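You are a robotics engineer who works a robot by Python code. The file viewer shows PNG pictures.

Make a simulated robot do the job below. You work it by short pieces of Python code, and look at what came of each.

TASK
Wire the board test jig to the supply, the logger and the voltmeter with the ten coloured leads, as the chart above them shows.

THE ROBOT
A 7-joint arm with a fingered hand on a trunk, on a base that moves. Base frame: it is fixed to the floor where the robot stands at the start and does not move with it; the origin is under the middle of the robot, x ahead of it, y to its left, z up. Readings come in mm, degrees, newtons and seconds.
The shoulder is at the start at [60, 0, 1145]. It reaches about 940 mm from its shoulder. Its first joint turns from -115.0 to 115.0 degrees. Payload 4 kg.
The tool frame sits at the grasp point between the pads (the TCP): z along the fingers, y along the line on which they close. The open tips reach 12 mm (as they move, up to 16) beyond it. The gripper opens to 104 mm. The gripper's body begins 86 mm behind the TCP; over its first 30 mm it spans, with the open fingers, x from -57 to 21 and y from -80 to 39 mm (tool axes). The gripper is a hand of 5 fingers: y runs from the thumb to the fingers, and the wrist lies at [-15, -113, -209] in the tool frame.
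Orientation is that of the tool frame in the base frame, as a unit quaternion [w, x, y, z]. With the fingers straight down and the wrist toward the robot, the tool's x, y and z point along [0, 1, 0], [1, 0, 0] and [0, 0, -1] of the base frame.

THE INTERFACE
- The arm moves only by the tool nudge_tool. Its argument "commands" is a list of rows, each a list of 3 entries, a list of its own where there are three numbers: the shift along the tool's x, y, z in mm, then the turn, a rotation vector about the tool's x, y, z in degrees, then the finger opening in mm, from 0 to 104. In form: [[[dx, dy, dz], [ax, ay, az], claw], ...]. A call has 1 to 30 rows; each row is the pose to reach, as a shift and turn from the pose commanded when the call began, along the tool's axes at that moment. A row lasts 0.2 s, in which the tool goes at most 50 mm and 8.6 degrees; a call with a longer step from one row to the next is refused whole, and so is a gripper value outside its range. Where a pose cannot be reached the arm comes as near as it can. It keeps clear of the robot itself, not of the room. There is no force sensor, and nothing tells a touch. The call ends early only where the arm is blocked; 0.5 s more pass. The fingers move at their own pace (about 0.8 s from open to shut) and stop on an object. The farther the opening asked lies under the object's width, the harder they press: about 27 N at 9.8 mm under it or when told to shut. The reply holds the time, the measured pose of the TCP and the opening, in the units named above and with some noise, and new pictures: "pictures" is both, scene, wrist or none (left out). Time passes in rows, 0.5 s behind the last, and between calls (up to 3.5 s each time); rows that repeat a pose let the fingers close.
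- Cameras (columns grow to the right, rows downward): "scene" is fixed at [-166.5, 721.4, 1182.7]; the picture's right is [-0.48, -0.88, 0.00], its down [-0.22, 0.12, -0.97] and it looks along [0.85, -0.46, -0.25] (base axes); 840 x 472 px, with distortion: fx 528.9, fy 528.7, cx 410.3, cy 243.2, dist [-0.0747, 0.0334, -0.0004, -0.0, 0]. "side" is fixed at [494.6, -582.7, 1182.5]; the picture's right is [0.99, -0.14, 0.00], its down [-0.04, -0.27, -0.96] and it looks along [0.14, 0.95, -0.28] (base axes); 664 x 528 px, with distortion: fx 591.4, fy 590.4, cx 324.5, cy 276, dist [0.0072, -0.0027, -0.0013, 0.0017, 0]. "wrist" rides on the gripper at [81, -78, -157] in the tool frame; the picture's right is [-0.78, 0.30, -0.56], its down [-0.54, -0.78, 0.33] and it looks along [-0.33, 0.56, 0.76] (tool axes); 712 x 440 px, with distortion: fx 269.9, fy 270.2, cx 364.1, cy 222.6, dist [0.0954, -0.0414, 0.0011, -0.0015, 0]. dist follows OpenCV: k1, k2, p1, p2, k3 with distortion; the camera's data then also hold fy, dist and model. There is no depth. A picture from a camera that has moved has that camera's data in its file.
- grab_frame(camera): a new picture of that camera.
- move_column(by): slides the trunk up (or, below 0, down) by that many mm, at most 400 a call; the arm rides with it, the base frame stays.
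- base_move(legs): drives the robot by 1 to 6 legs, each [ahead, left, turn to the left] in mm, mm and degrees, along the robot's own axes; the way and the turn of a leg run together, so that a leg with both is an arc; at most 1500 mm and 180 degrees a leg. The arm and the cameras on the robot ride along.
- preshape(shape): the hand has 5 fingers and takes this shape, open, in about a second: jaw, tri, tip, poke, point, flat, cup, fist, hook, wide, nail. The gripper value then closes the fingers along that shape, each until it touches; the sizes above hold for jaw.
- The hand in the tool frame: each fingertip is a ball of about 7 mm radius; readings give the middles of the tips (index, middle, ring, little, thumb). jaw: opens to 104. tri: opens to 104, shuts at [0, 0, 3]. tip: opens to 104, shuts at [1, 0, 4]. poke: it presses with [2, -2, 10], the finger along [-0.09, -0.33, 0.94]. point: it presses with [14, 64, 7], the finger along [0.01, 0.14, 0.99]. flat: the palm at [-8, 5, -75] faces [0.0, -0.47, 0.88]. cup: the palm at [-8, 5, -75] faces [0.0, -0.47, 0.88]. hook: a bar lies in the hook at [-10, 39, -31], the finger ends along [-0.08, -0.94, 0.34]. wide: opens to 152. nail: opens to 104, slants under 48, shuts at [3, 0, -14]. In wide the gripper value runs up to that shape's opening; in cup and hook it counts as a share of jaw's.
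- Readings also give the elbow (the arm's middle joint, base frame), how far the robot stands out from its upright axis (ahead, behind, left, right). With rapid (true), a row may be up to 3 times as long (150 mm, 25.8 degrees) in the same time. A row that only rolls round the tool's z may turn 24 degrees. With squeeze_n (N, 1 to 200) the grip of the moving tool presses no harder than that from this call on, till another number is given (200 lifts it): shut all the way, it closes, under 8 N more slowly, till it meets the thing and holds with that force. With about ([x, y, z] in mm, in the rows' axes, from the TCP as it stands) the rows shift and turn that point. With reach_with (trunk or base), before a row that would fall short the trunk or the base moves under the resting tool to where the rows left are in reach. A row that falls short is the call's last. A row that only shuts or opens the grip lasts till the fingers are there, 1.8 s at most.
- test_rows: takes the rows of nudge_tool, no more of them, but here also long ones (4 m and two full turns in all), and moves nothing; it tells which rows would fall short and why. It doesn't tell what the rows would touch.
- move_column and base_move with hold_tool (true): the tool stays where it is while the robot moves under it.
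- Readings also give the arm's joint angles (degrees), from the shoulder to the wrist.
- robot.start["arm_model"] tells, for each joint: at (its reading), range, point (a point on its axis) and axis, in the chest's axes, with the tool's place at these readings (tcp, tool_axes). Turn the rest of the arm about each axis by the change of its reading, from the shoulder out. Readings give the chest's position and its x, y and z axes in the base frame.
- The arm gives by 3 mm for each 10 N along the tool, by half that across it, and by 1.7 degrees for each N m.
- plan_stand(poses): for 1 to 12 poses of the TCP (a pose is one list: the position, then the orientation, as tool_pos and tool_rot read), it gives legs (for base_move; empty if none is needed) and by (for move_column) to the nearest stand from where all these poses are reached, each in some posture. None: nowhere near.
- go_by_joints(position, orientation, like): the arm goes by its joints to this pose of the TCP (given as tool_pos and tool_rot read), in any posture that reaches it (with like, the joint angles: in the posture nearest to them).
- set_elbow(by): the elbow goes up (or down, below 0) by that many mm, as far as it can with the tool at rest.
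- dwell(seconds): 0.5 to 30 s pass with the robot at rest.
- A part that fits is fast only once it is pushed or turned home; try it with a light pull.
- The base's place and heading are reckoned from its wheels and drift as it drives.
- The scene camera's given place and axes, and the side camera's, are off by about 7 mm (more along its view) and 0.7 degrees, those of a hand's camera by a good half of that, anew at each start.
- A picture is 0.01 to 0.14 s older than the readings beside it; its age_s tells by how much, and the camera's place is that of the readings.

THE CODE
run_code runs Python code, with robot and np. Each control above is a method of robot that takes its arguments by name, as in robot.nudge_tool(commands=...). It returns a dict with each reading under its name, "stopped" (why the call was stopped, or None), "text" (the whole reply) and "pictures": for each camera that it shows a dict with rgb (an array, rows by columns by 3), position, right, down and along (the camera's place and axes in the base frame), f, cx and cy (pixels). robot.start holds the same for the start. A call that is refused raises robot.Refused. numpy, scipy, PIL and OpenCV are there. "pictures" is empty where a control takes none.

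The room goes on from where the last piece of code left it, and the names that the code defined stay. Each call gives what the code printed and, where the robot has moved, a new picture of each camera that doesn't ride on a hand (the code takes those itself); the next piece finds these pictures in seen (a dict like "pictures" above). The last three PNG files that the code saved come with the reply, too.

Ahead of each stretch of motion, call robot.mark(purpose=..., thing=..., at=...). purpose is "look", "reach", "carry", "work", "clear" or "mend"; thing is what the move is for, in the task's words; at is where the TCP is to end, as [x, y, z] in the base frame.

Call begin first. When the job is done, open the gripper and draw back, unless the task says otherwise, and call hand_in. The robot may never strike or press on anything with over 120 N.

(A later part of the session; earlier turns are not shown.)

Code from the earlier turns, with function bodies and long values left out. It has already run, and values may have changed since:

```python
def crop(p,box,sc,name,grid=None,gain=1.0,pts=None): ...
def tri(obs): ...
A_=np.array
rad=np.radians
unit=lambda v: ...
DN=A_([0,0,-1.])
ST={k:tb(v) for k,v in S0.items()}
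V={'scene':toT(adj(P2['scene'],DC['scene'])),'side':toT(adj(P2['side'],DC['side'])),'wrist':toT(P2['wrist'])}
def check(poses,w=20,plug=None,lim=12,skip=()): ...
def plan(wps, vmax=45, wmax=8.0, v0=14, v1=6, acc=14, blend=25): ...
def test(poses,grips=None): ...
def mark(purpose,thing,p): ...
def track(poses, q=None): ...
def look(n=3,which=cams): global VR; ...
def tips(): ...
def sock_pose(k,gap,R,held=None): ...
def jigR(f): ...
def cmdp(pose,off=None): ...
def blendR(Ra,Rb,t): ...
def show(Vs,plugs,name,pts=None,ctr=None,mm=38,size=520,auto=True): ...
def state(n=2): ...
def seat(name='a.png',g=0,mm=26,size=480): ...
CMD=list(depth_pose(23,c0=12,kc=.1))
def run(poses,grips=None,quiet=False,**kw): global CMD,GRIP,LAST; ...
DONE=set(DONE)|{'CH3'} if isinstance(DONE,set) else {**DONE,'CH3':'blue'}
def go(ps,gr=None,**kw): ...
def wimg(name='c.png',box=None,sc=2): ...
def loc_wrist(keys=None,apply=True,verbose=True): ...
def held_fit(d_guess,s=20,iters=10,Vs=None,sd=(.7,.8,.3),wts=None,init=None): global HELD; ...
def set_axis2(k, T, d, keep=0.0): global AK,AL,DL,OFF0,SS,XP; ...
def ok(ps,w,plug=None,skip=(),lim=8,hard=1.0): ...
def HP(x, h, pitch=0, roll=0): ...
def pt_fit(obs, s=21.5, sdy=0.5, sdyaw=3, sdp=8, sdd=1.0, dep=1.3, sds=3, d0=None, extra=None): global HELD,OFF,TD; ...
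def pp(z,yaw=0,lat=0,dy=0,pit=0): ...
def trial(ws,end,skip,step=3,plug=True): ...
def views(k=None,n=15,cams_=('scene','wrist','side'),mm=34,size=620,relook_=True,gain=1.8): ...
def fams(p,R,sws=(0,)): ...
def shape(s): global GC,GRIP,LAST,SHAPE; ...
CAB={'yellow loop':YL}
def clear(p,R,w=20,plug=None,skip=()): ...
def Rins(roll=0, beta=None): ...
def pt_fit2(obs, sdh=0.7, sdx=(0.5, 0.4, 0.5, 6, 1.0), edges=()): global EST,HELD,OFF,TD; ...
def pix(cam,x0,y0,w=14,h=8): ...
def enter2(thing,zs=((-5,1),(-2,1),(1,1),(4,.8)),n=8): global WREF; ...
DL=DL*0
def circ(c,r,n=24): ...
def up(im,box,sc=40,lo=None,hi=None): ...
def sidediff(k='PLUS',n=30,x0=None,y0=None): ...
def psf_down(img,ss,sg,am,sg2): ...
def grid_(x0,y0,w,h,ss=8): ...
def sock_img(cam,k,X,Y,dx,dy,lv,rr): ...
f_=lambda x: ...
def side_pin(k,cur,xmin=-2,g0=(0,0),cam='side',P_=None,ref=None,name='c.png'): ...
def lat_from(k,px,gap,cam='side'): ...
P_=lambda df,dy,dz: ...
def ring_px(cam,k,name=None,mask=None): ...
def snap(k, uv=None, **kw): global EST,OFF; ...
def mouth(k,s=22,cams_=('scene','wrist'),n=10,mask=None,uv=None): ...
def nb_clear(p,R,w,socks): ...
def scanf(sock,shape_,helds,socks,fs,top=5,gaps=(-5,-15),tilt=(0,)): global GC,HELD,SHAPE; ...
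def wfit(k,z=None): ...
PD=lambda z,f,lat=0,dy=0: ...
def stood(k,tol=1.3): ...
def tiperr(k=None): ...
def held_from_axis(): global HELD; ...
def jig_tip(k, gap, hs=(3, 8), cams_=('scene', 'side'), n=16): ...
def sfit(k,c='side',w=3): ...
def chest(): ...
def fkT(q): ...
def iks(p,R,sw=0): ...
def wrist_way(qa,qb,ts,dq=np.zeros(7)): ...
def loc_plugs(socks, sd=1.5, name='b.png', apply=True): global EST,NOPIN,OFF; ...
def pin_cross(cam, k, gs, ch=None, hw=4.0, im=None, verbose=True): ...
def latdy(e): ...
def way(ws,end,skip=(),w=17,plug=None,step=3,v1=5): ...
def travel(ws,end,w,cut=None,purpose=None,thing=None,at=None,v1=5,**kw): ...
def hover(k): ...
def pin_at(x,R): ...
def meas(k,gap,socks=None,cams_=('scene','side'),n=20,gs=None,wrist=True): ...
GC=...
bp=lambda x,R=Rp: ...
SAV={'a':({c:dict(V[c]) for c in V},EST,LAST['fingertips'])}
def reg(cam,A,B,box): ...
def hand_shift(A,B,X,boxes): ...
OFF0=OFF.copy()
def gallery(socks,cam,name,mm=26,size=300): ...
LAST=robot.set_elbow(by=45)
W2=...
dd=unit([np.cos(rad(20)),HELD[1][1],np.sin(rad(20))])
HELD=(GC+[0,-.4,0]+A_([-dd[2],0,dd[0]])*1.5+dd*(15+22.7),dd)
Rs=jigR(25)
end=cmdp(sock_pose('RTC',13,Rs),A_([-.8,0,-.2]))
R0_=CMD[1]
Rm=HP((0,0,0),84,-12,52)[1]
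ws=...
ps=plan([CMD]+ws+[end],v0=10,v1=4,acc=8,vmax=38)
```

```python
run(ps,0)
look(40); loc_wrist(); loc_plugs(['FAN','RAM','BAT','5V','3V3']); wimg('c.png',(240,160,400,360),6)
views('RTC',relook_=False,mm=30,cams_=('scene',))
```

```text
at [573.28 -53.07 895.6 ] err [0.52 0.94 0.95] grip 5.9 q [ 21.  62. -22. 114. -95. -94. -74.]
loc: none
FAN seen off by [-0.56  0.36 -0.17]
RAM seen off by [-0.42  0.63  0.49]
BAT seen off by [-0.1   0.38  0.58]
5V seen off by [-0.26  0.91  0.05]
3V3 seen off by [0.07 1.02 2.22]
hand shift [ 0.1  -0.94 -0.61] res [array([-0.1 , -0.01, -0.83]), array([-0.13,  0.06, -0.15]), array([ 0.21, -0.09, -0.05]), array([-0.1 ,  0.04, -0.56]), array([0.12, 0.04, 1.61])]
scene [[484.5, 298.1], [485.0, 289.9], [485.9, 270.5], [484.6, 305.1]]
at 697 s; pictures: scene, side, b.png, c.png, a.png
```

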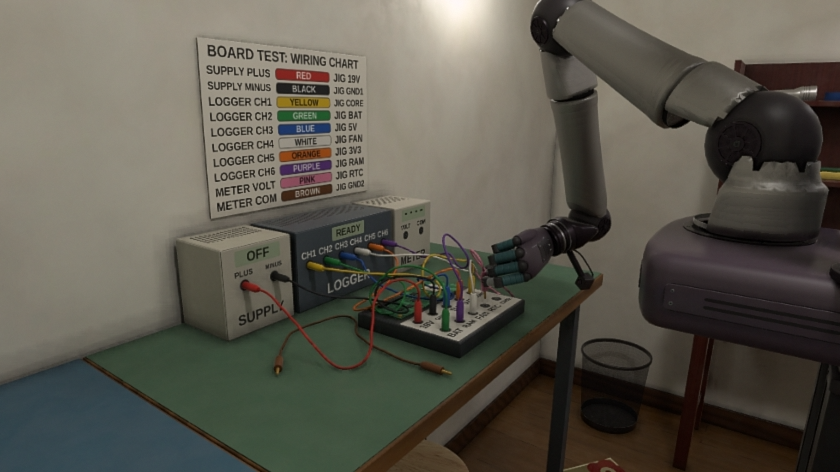

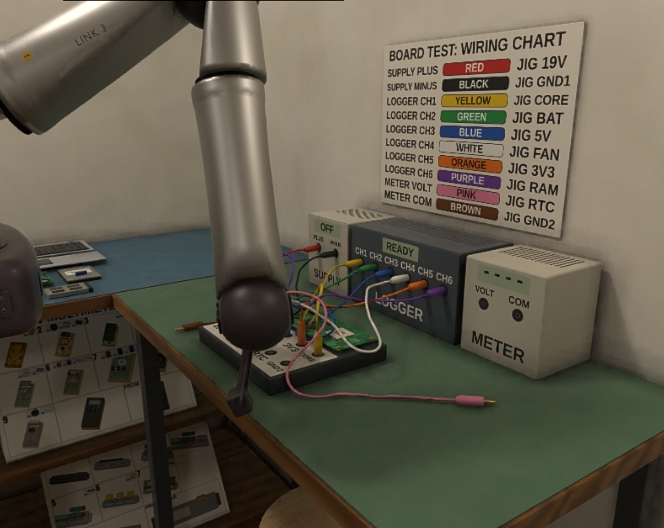

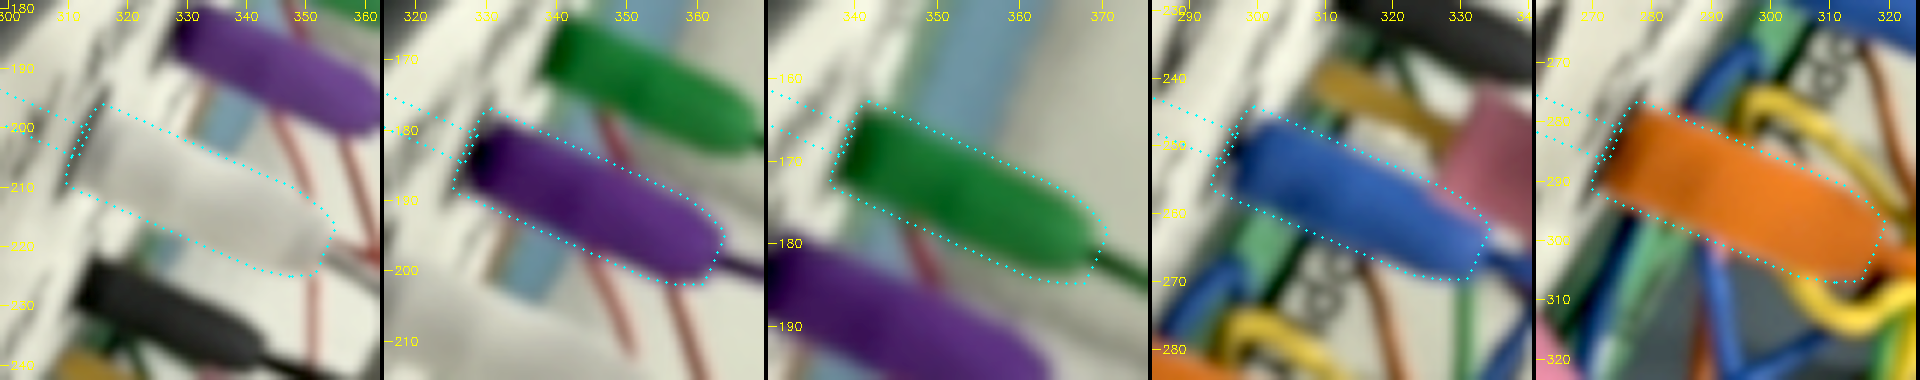

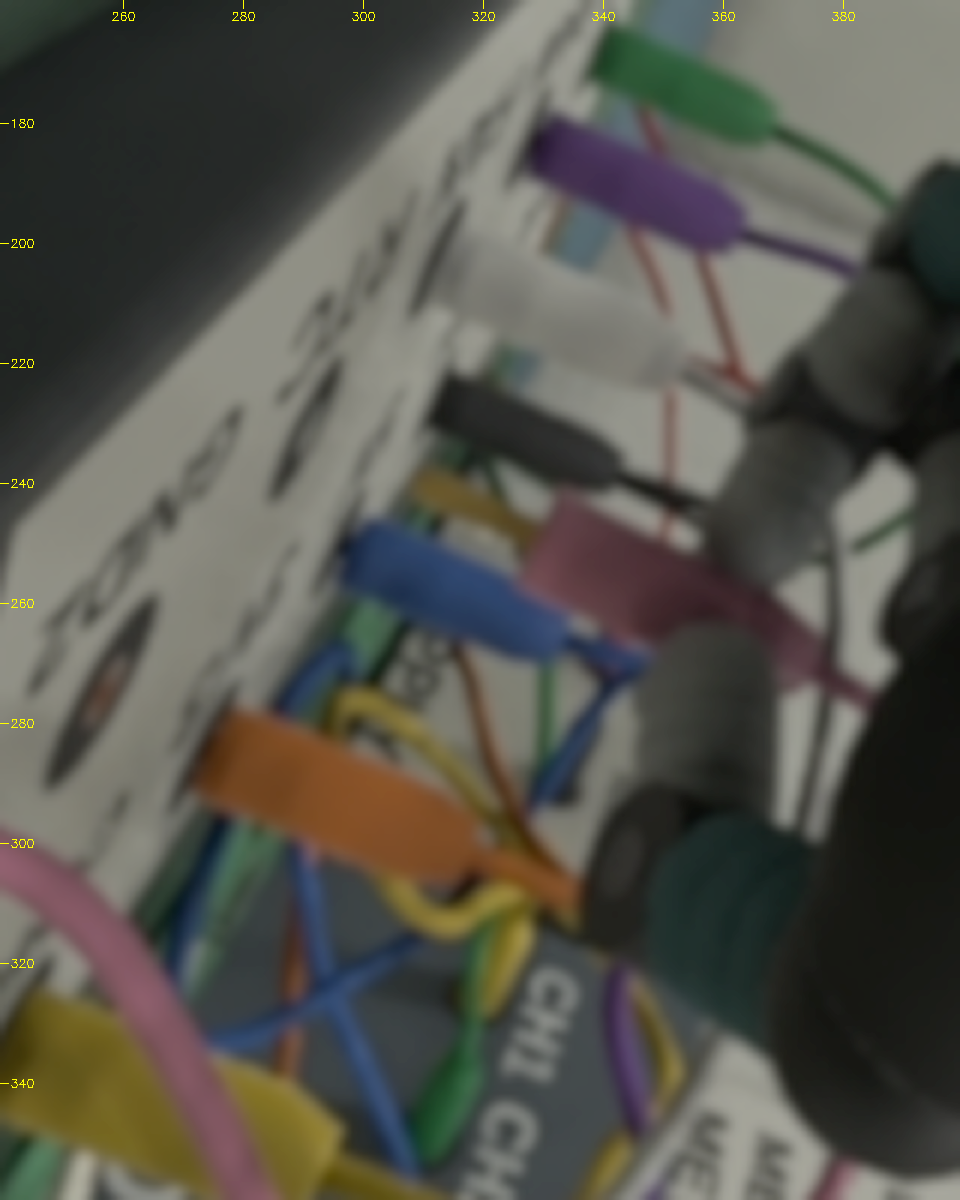

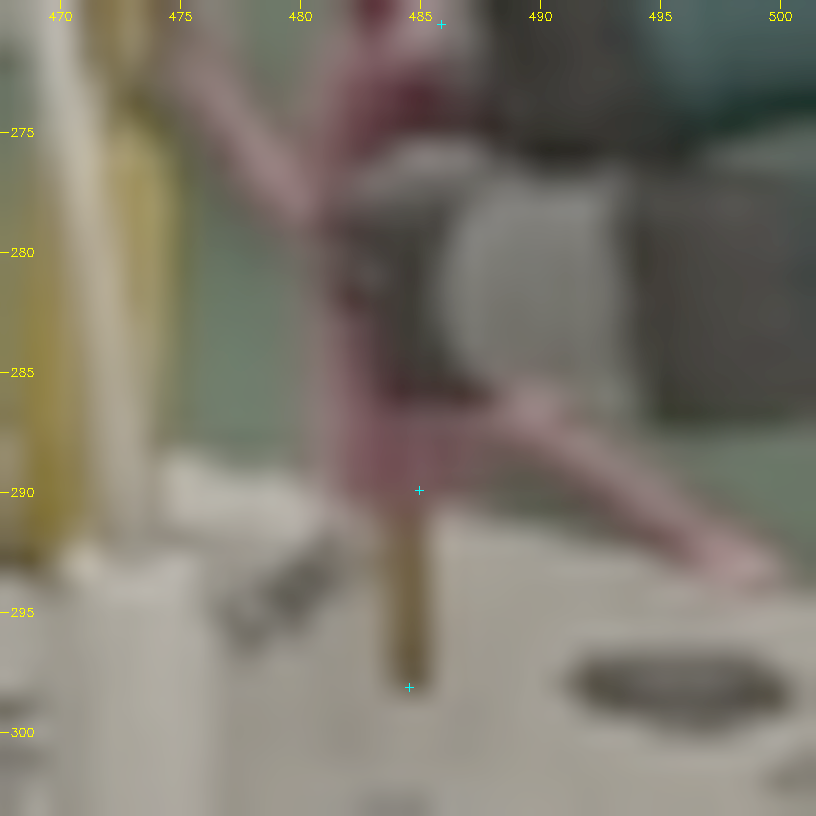

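```python
loc_wrist(verbose=False); loc_plugs(['FAN','RAM','BAT','GND1']); views('RTC',relook_=False,mm=30,cams_=('scene','wrist')); print(LAST['fingertips'])
```

```text
loc: none
FAN seen off by [-0.09  0.06  0.01]
RAM seen off by [ 0.03  0.37 -0.21]
BAT seen off by [ 0.3   0.16 -0.1 ]
GND1 seen off by [ 0.49 -0.06 -0.3 ]
hand shift [0.1  0.38 0.12] res [array([-0.18,  0.13,  0.15]), array([-0.19,  0.1 , -0.05]), array([ 0.15, -0.06,  0.05]), array([ 0.23, -0.18, -0.15])]
scene [[484.4, 298.1], [484.8, 289.9], [485.8, 270.5], [484.6, 305.1]]
wrist [[309.4, 239.1], [330.5, 248.1], [378.5, 269.0], [290.4, 231.2]]
[[4.7, 9.9, -12.1], [-9.1, -2.5, -58.1], [-25.3, -4.5, -65.4], [-36.6, -6.3, -70.3], [4.7, -12.3, -15.4]]
at 697 s; pictures: a.png, b.png
```

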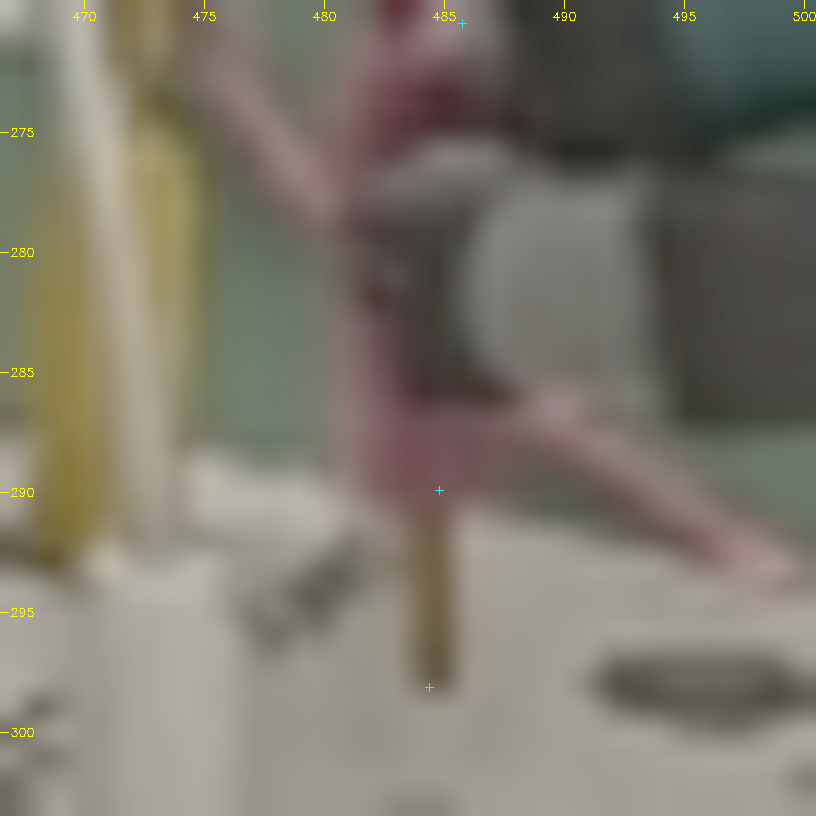

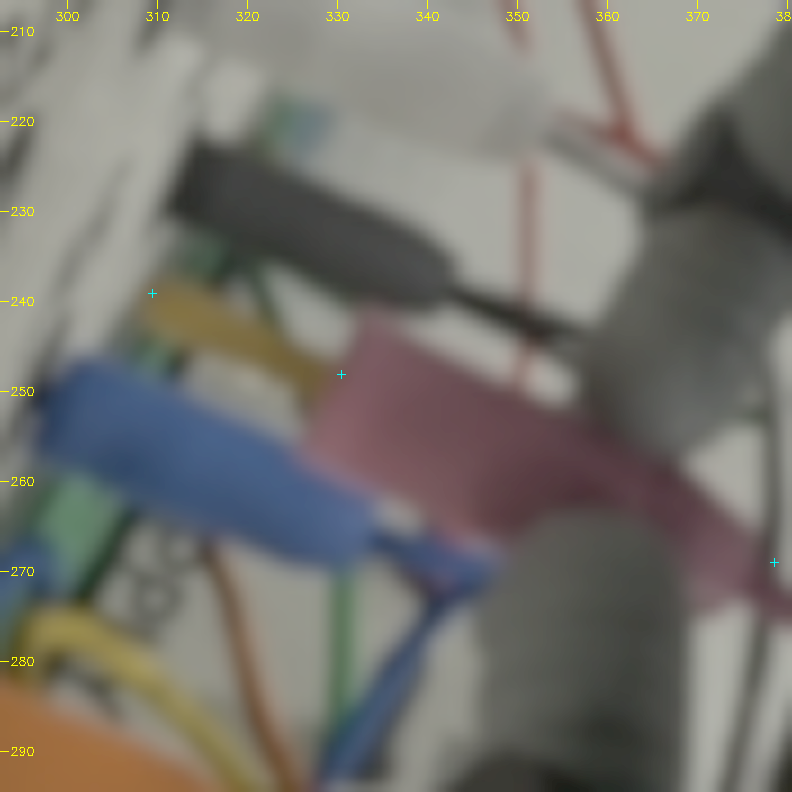

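```python
T,d=pt_fit([('scene',0,(484.6,298.5),.2),('scene',15,(484.35,290.5),.2),('scene',49,(483.4,271.5),.5),('wrist',0,(308.6,240),.5),('wrist',15,(329.5,249.3),.4),('wrist',50,(376,271.3),.6)],s=24,dep=3,d0=DN,sdp=6,sdd=2,sdy=1)
print(T-ST['RTC'],d,HELD); show(V,[(T,d)],'a.png',tips(),mm=28,ctr=T-d*18,size=480)
```

```text
x [ 4.14  0.54 23.35 -4.22  0.43] sd [0.46 0.34 0.15 0.87 0.68] res [-0.2  -0.99 -0.25 -2.07  0.59 -0.59 -0.7  -1.22 -1.09 -0.52 -0.33 -0.31] tip sd [0.24 0.33 0.15]
[ 0.61  0.21 12.54] [-0.07 -0.03 -1.  ] (array([38.42, -0.67, -0.26]), array([0.96, 0.01, 0.27]))
at 697 s; pictures: a.png
```

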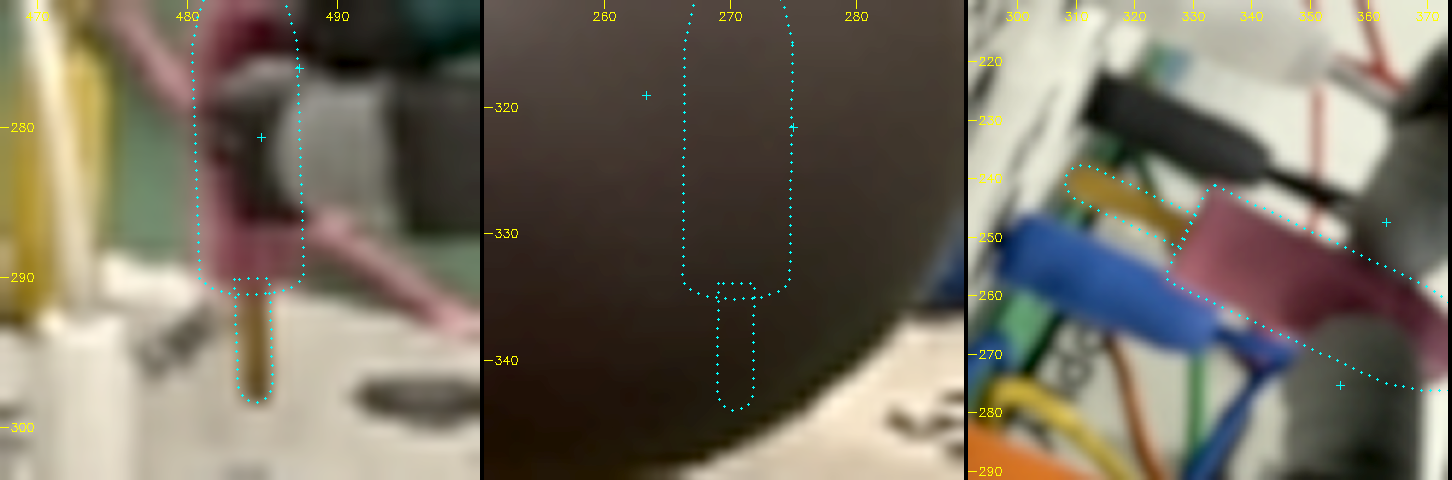

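```python
set_axis2('RTC',T,d,keep=1.0); held_from_axis(); ck=check([pp(21,2)],10,lim=16); print(ck, DL)
if min(v[0] for k,v in ck.items() if k[0] in('table','jig'))>5:
    mark('work','pink lead into RTC',pp(15)[0]); L,DY=latdy(DL)
    run([pp(-8,0,L,DY),pp(-3.0,0,L,DY)],0)
    x=meas('RTC',3.0,['FAN','RAM','BAT','GND1'],cams_=('scene',),gs={'wrist':[4,6,8,10,12],'scene':[3.5,5,7,9]},n=40); wimg('c.png',(255,165,385,335),7)
```

```text
s 23.0 turn [ 1.46 -2.87 -0.01] DL [ 0.6   0.28 -0.  ] {}
{('jig', 'thumb'): (9.1, 0), ('jig', 'index'): (10.4, 0), ('table', 'cam'): (14.2, 0), ('FAN', 'index'): (14.6, 0)} [ 0.6   0.28 -0.  ]
at [569.85 -54.84 885.6 ] err [-0.47  0.3  -0.19] grip 5.9 q [ 23.  65. -21. 113. -95. -96. -78.]
loc: none
FAN seen off by [ 0.5  -0.31 -1.12]
RAM seen off by [0.7  0.25 1.61]
BAT seen off by [ 1.06 -0.14  0.33]
GND1 seen off by [ 1.03 -0.32  0.49]
hand shift [-0.67  0.4  -0.32] res [array([-0.15,  0.12, -1.44]), array([-0.25,  0.11,  1.28]), array([ 0.24, -0.1 ,  0.01]), array([ 0.19, -0.15,  0.17])]
scene across [ 0.89  0.45 -0.  ] at [np.float64(6.5), np.float64(8.0), np.float64(10.0), np.float64(12.0)] [-1.29 -1.18 -0.77 -0.85]
wrist across [-0.77  0.64  0.  ] at [np.float64(7.0), np.float64(9.0), np.float64(11.0), np.float64(13.0), np.float64(15.0)] [ 0.17  0.15  0.22  0.1  -0.13]
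offset [-0.84 -0.74  0.  ] res [ 0. -0.] lat,dy [-1.07 -0.31]
at 698 s; pictures: scene, side, b.png, a.png, c.png
```

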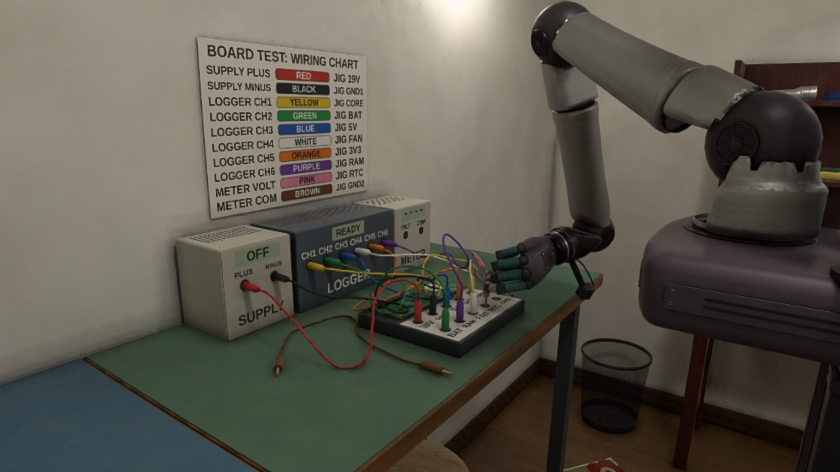

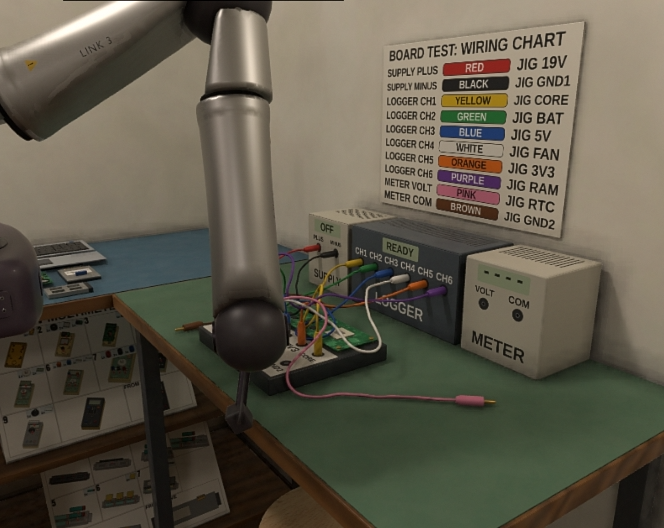

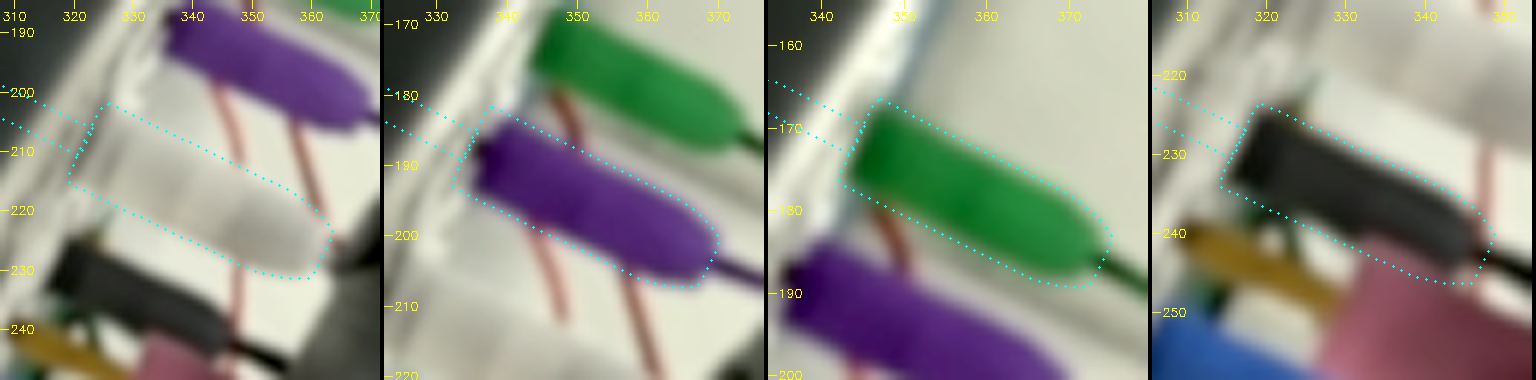

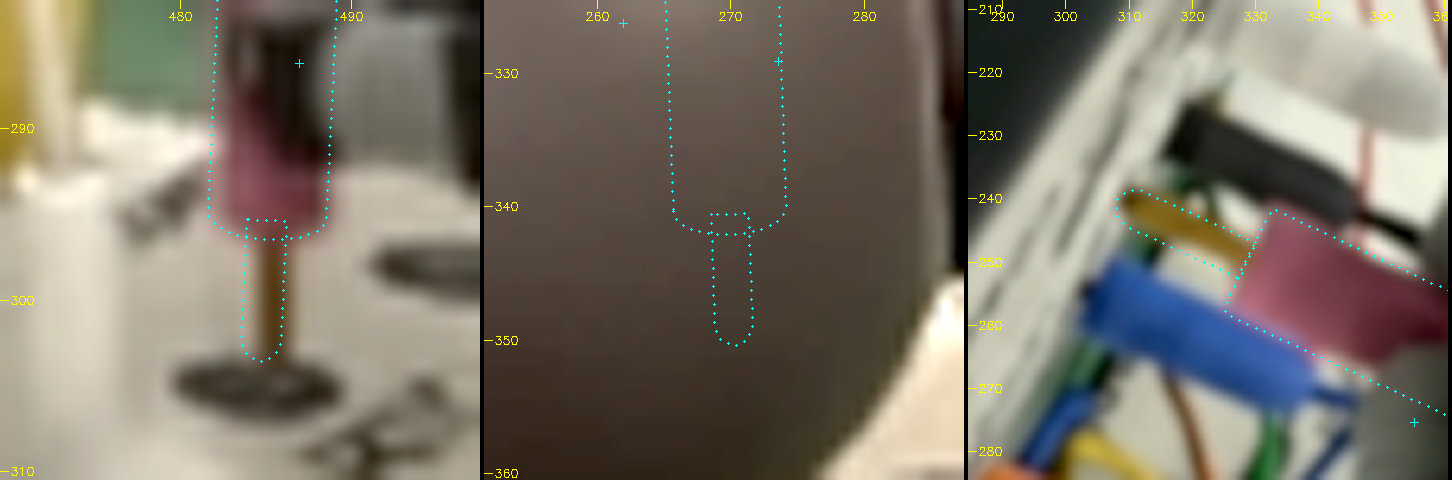

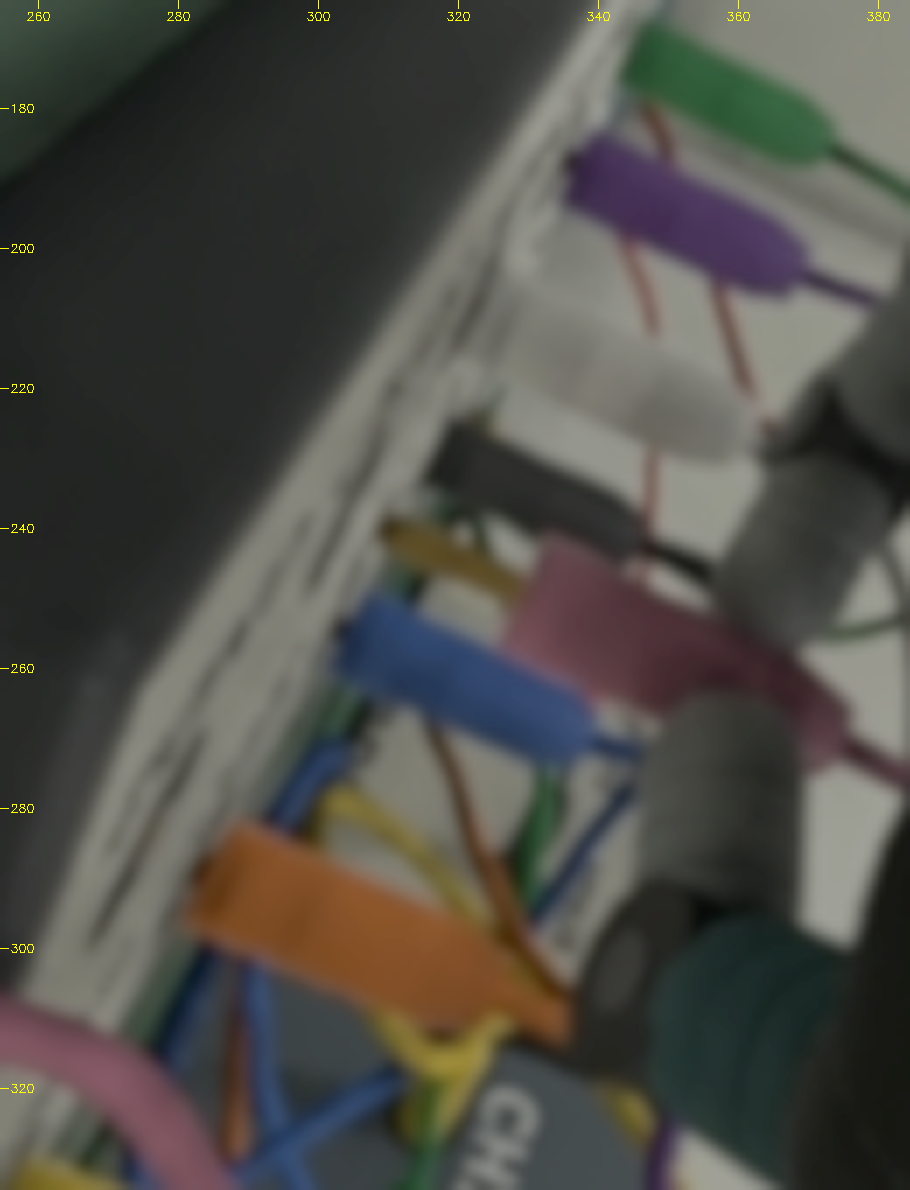

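```python
SAV['rtc3']=({c:dict(V[c]) for c in V},EST,LAST['fingertips'])
dl=-latdy(A_([-.9,-.75,0])); L+=dl[0]; DY+=dl[1]; print(L,DY)
run([pp(-1.6,0,L,DY)],0)
x=meas('RTC',1.7,['FAN','RAM','BAT','GND1'],cams_=('scene',),gs={'wrist':[4,6,8,10,12],'scene':[3.5,5,7,9]},n=40); SAV['rtc2']=({c:dict(V[c]) for c in V},EST,LAST['fingertips'])
```

```text
1.7953956790278354 0.30027429868270333
at [571.41 -54.16 885.  ] err [0.18 0.24 0.61] grip 5.9 q [ 23.  65. -21. 112. -95. -95. -78.]
loc: none
FAN seen off by [ 0.26 -0.16 -0.89]
RAM seen off by [0.37 0.47 2.09]
BAT seen off by [0.78 0.04 0.58]
GND1 seen off by [ 0.64 -0.07  0.68]
hand shift [-0.44  0.08 -0.61] res [array([-0.07,  0.08, -1.5 ]), array([-0.29,  0.11,  1.47]), array([ 0.25, -0.11, -0.03]), array([ 0.13, -0.1 ,  0.08])]
scene across [ 0.89  0.45 -0.  ] at [np.float64(5.2), np.float64(6.7), np.float64(8.7), np.float64(10.7)] [0.26 0.25 0.26 0.32]
wrist across [-0.77  0.63  0.  ] at [np.float64(5.7), np.float64(7.7), np.float64(9.7), np.float64(11.7), np.float64(13.7)] [-0.79 -0.78 -0.97 -0.93 -0.9 ]
offset [ 0.6  -0.61  0.  ] res [ 0. -0.] lat,dy [ 0.29 -0.8 ]
at 698 s; pictures: scene, side, b.png, a.png
```

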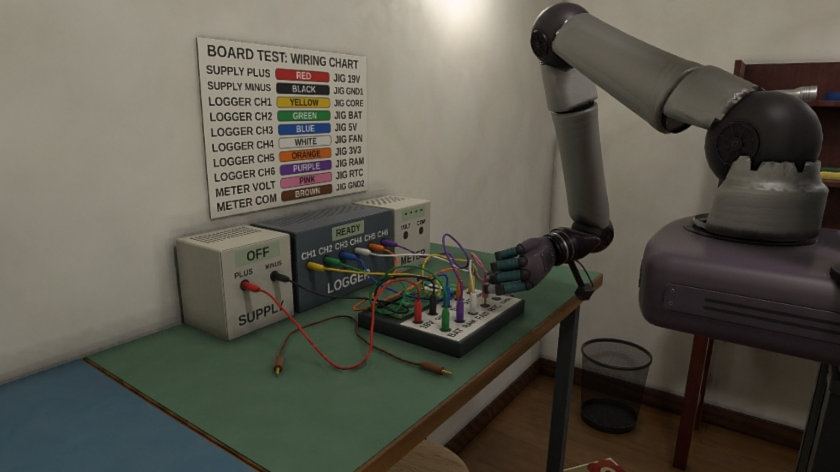

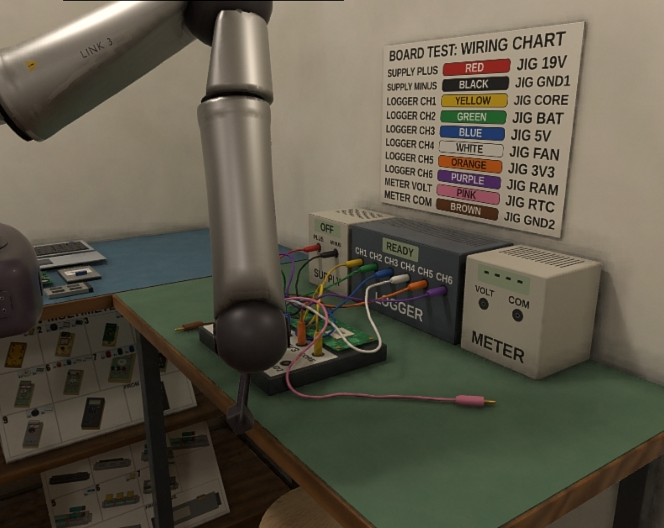

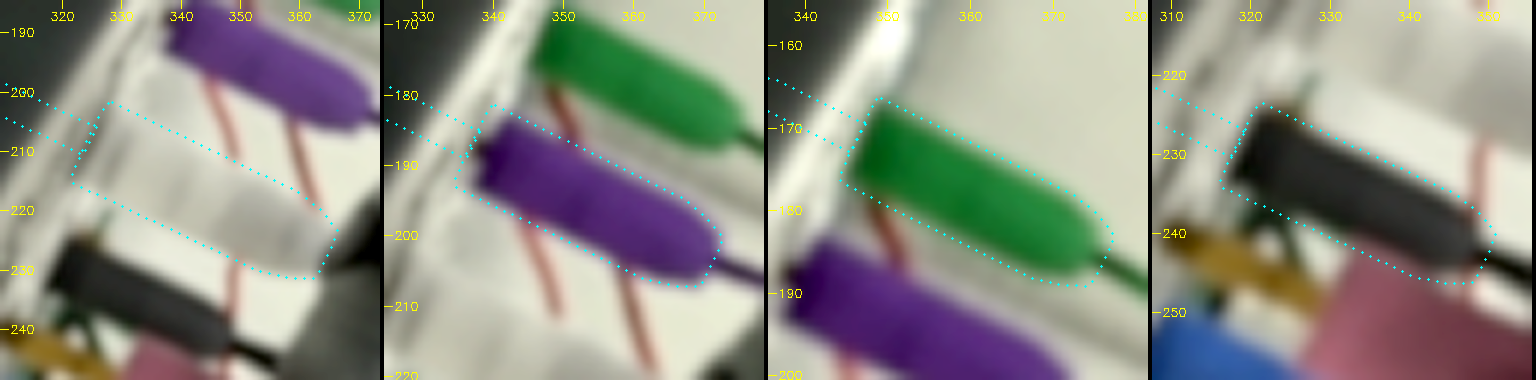

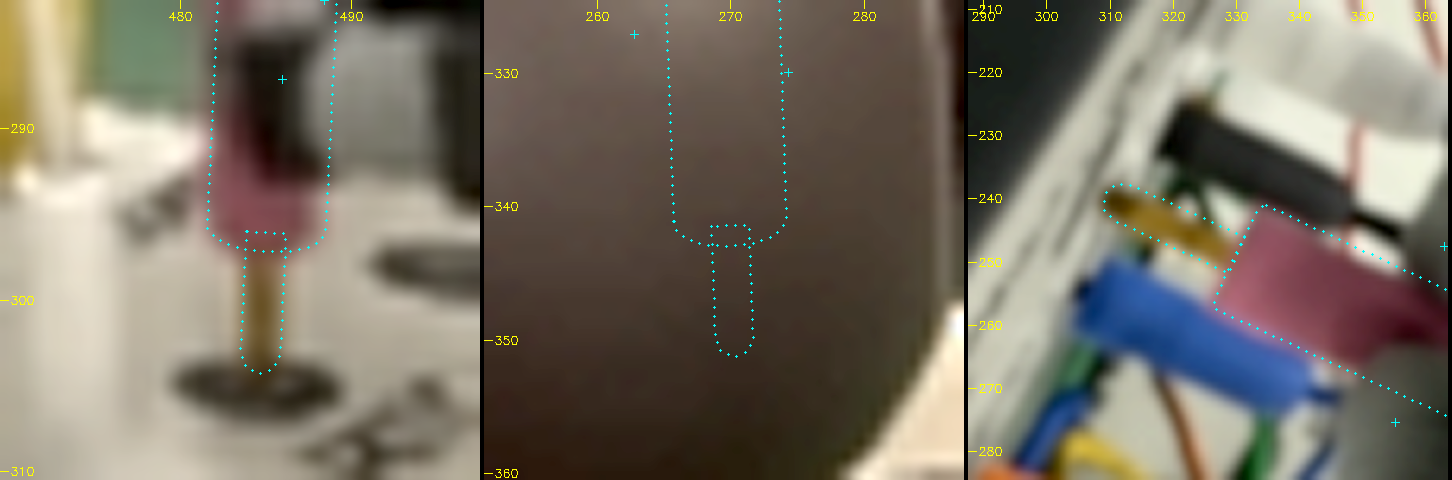

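```python
import inspect
look(6); 
for c,n in (('scene','a.png'),('side','b.png')):
    crop(V[c],(0,0,V[c]['rgb'].shape[1],V[c]['rgb'].shape[0]),2,n,grid=40,gain=1.2)
wimg('c.png'); print(DONE, OFF0, HELD)
```

```text
{'3V3': 'orange', 'CH5': 'orange', 'CH3': 'blue', '19V': 'red', '5V': 'blue', 'CH6': 'purple', 'CORE': 'yellow', 'PLUS': 'red', 'MINUS': 'black', 'GND1': 'black', 'CH2': 'green', 'BAT': 'green', 'CH1': 'yellow', 'RAM': 'purple', 'FAN': 'white', 'CH4': 'white'} [-0.29  0.85 -0.08] (array([38.21, -0.62,  0.46]), array([0.96, 0.01, 0.29]))
at 698 s; pictures: a.png, b.png, c.png
```

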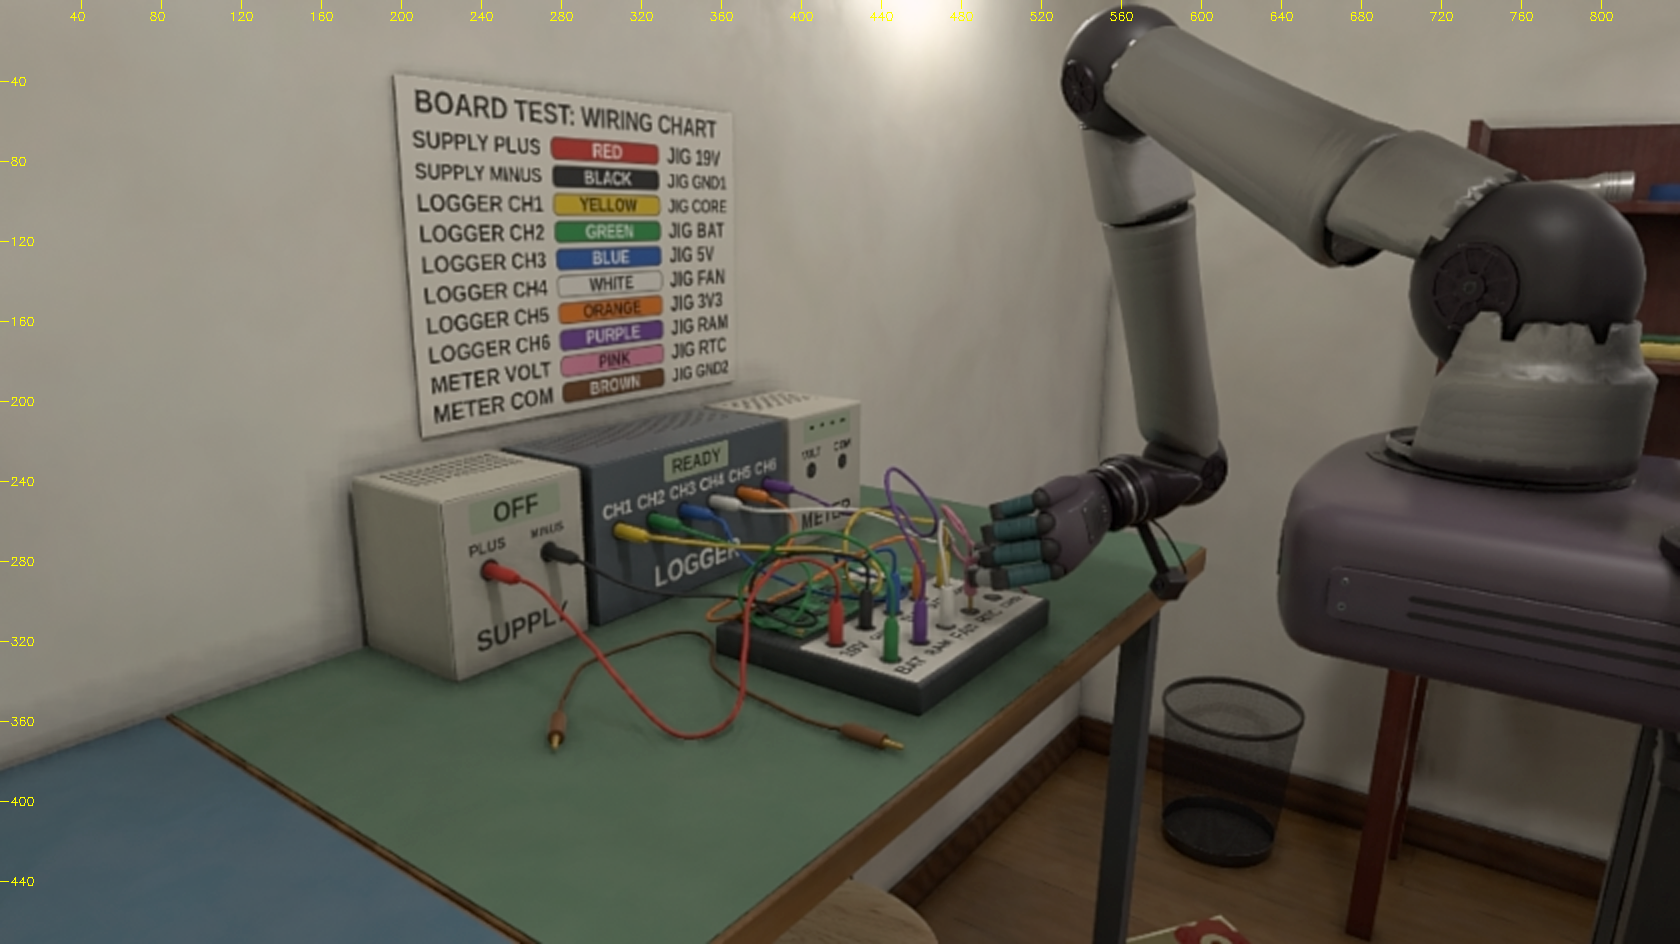

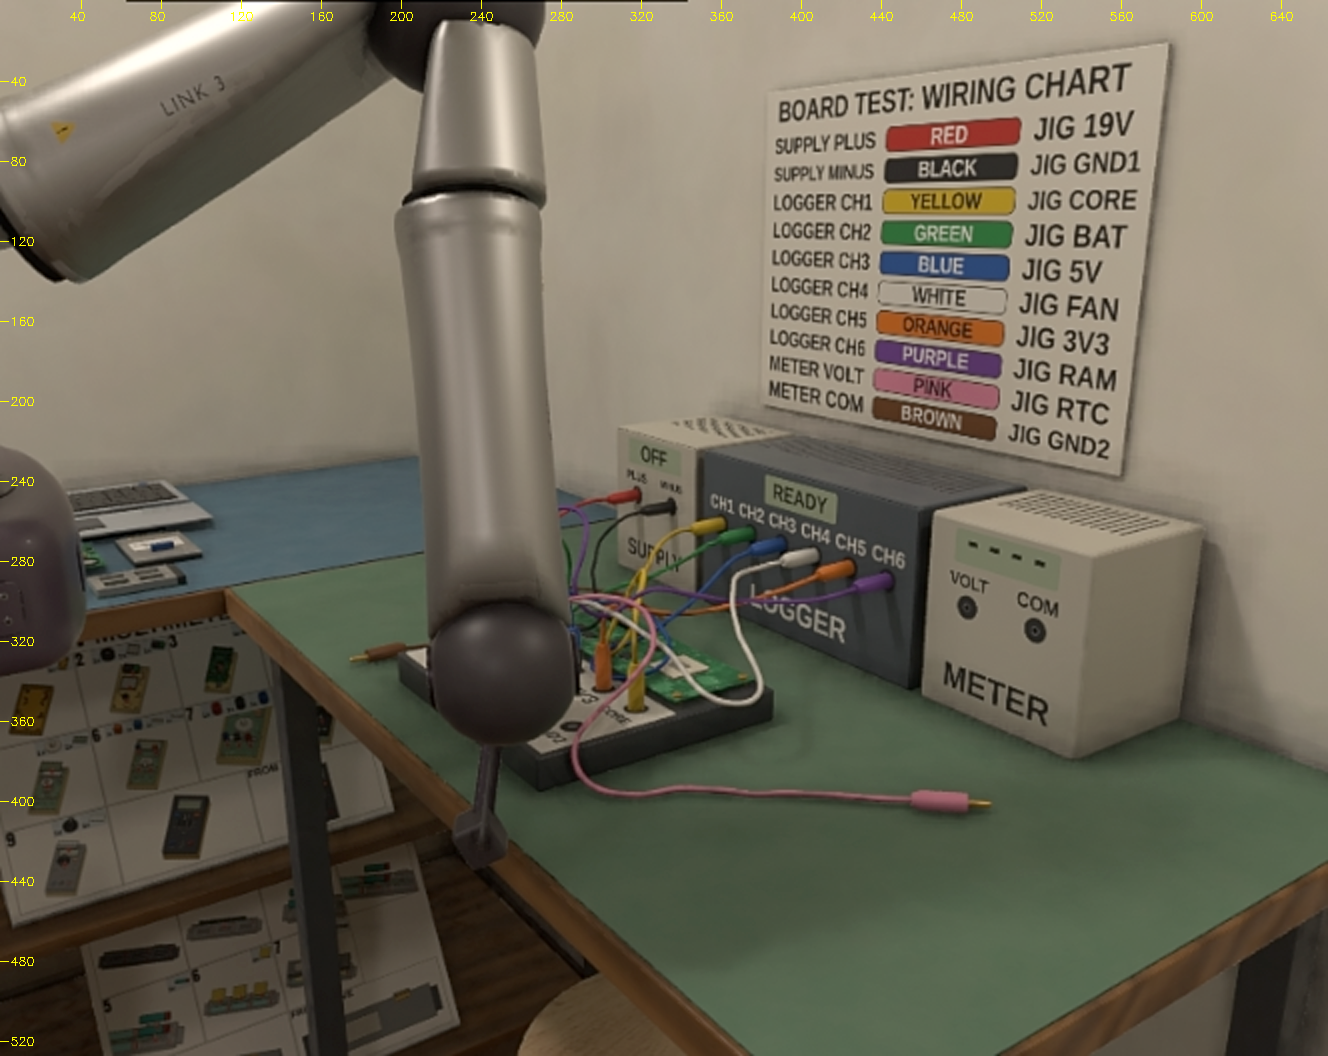

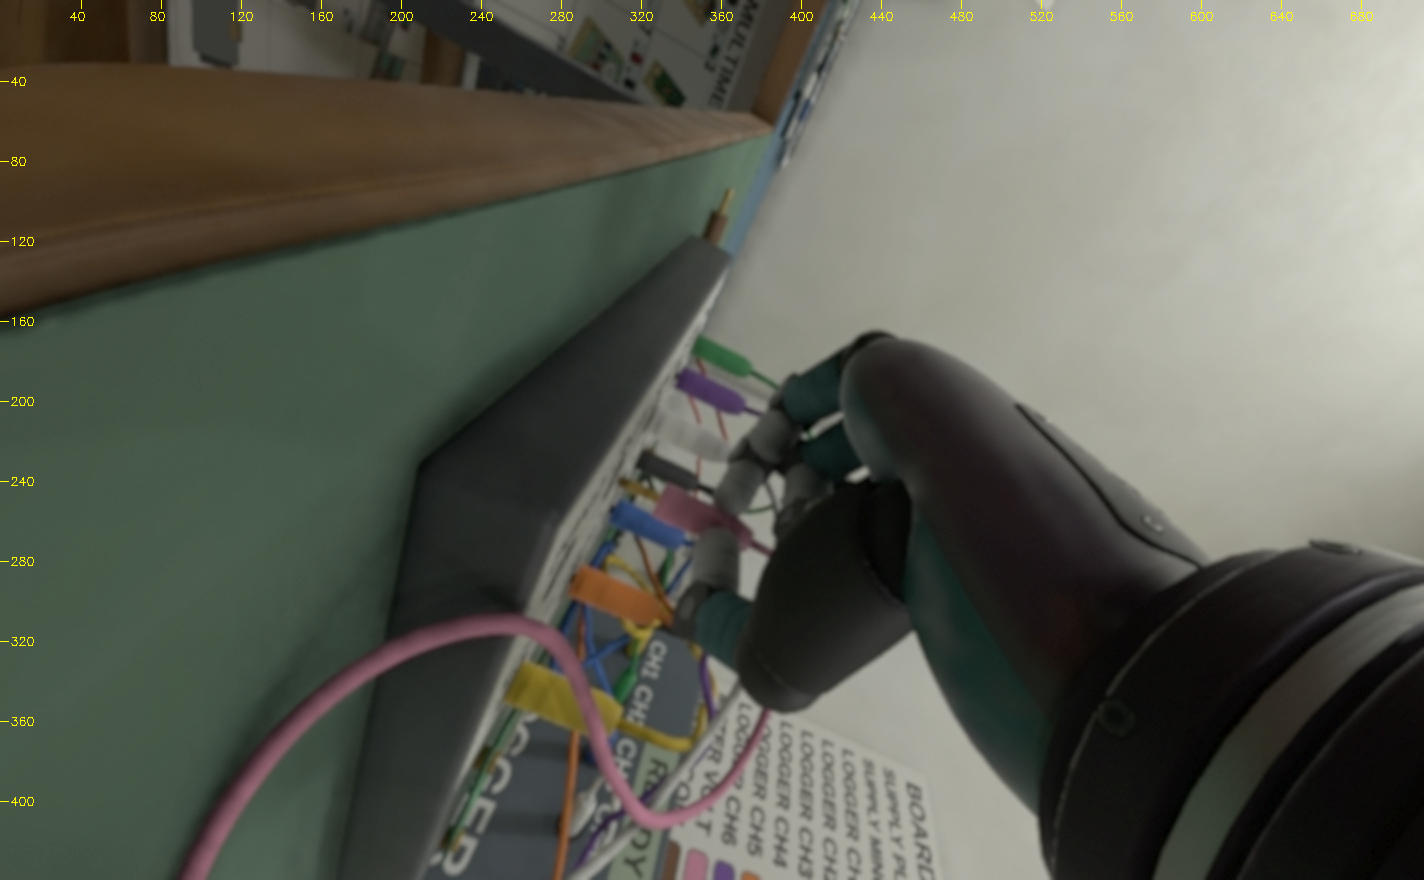

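```python
x=meas('RTC',1.7,socks=['3V3','CORE'],cams_=('scene',))
```

```text
loc: none
3V3 seen off by [0.24 0.17 2.31]
CORE seen off by [1.26 0.86 0.9 ]
hand shift [-0.15 -0.15 -1.56] res [array([ 0.02, -0.04,  0.75]), array([-0.01,  0.05, -0.69])]
scene across [ 0.89  0.45 -0.  ] at [np.float64(4.2), np.float64(5.7), np.float64(7.7), np.float64(9.7), np.float64(11.7)] [0.18 0.21 0.17 0.24 0.24]
wrist across [-0.78  0.63  0.  ] at [np.float64(4.2), np.float64(5.7), np.float64(7.7), np.float64(9.7), np.float64(11.7)] [-1.11 -1.12 -1.15 -1.29 -1.11]
offset [ 0.69 -0.94  0.  ] res [ 0. -0.] lat,dy [ 0.23 -1.15]
at 698 s; pictures: b.png, a.png
```

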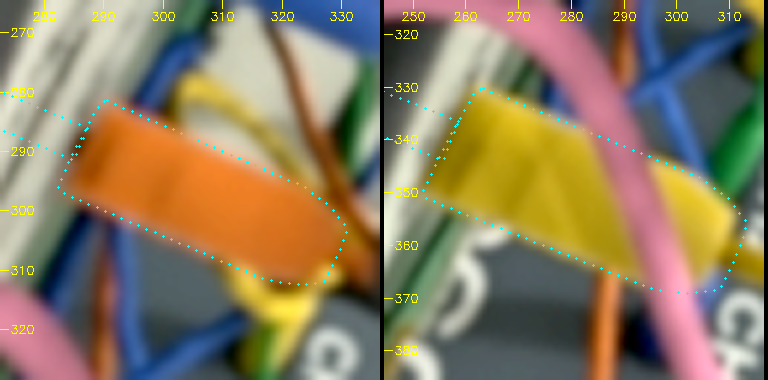

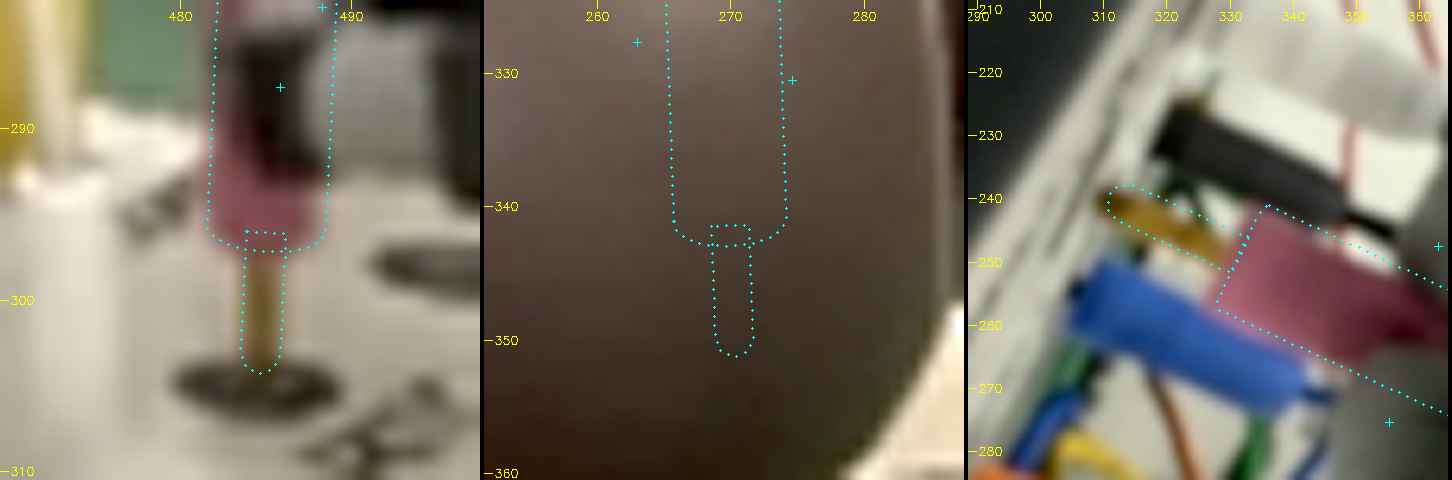

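```python
L-=.25; DY+=.85
mark('work','pink lead into jig RTC',pp(15,0,L,DY)[0])
run([pp(-1.0,0,L,DY),pp(.8,0,L,DY),pp(3,0,L,DY),pp(5.5,0,L,DY)],0,squeeze_n=11); state(10); seat(g=9.5)
```

```text
at [570.81 -52.42 877.3 ] err [0.17 1.31 0.01] grip 6.0 q [ 23.  66. -20. 112. -95. -95. -78.]
loc: none
  give -0.3 (lat 0.4, y 0.1) tips over panel [29.86 33.27] past axis [-0.44 -2.32] y [ 11.79 -10.51]
at 700 s; pictures: scene, side, a.png
```

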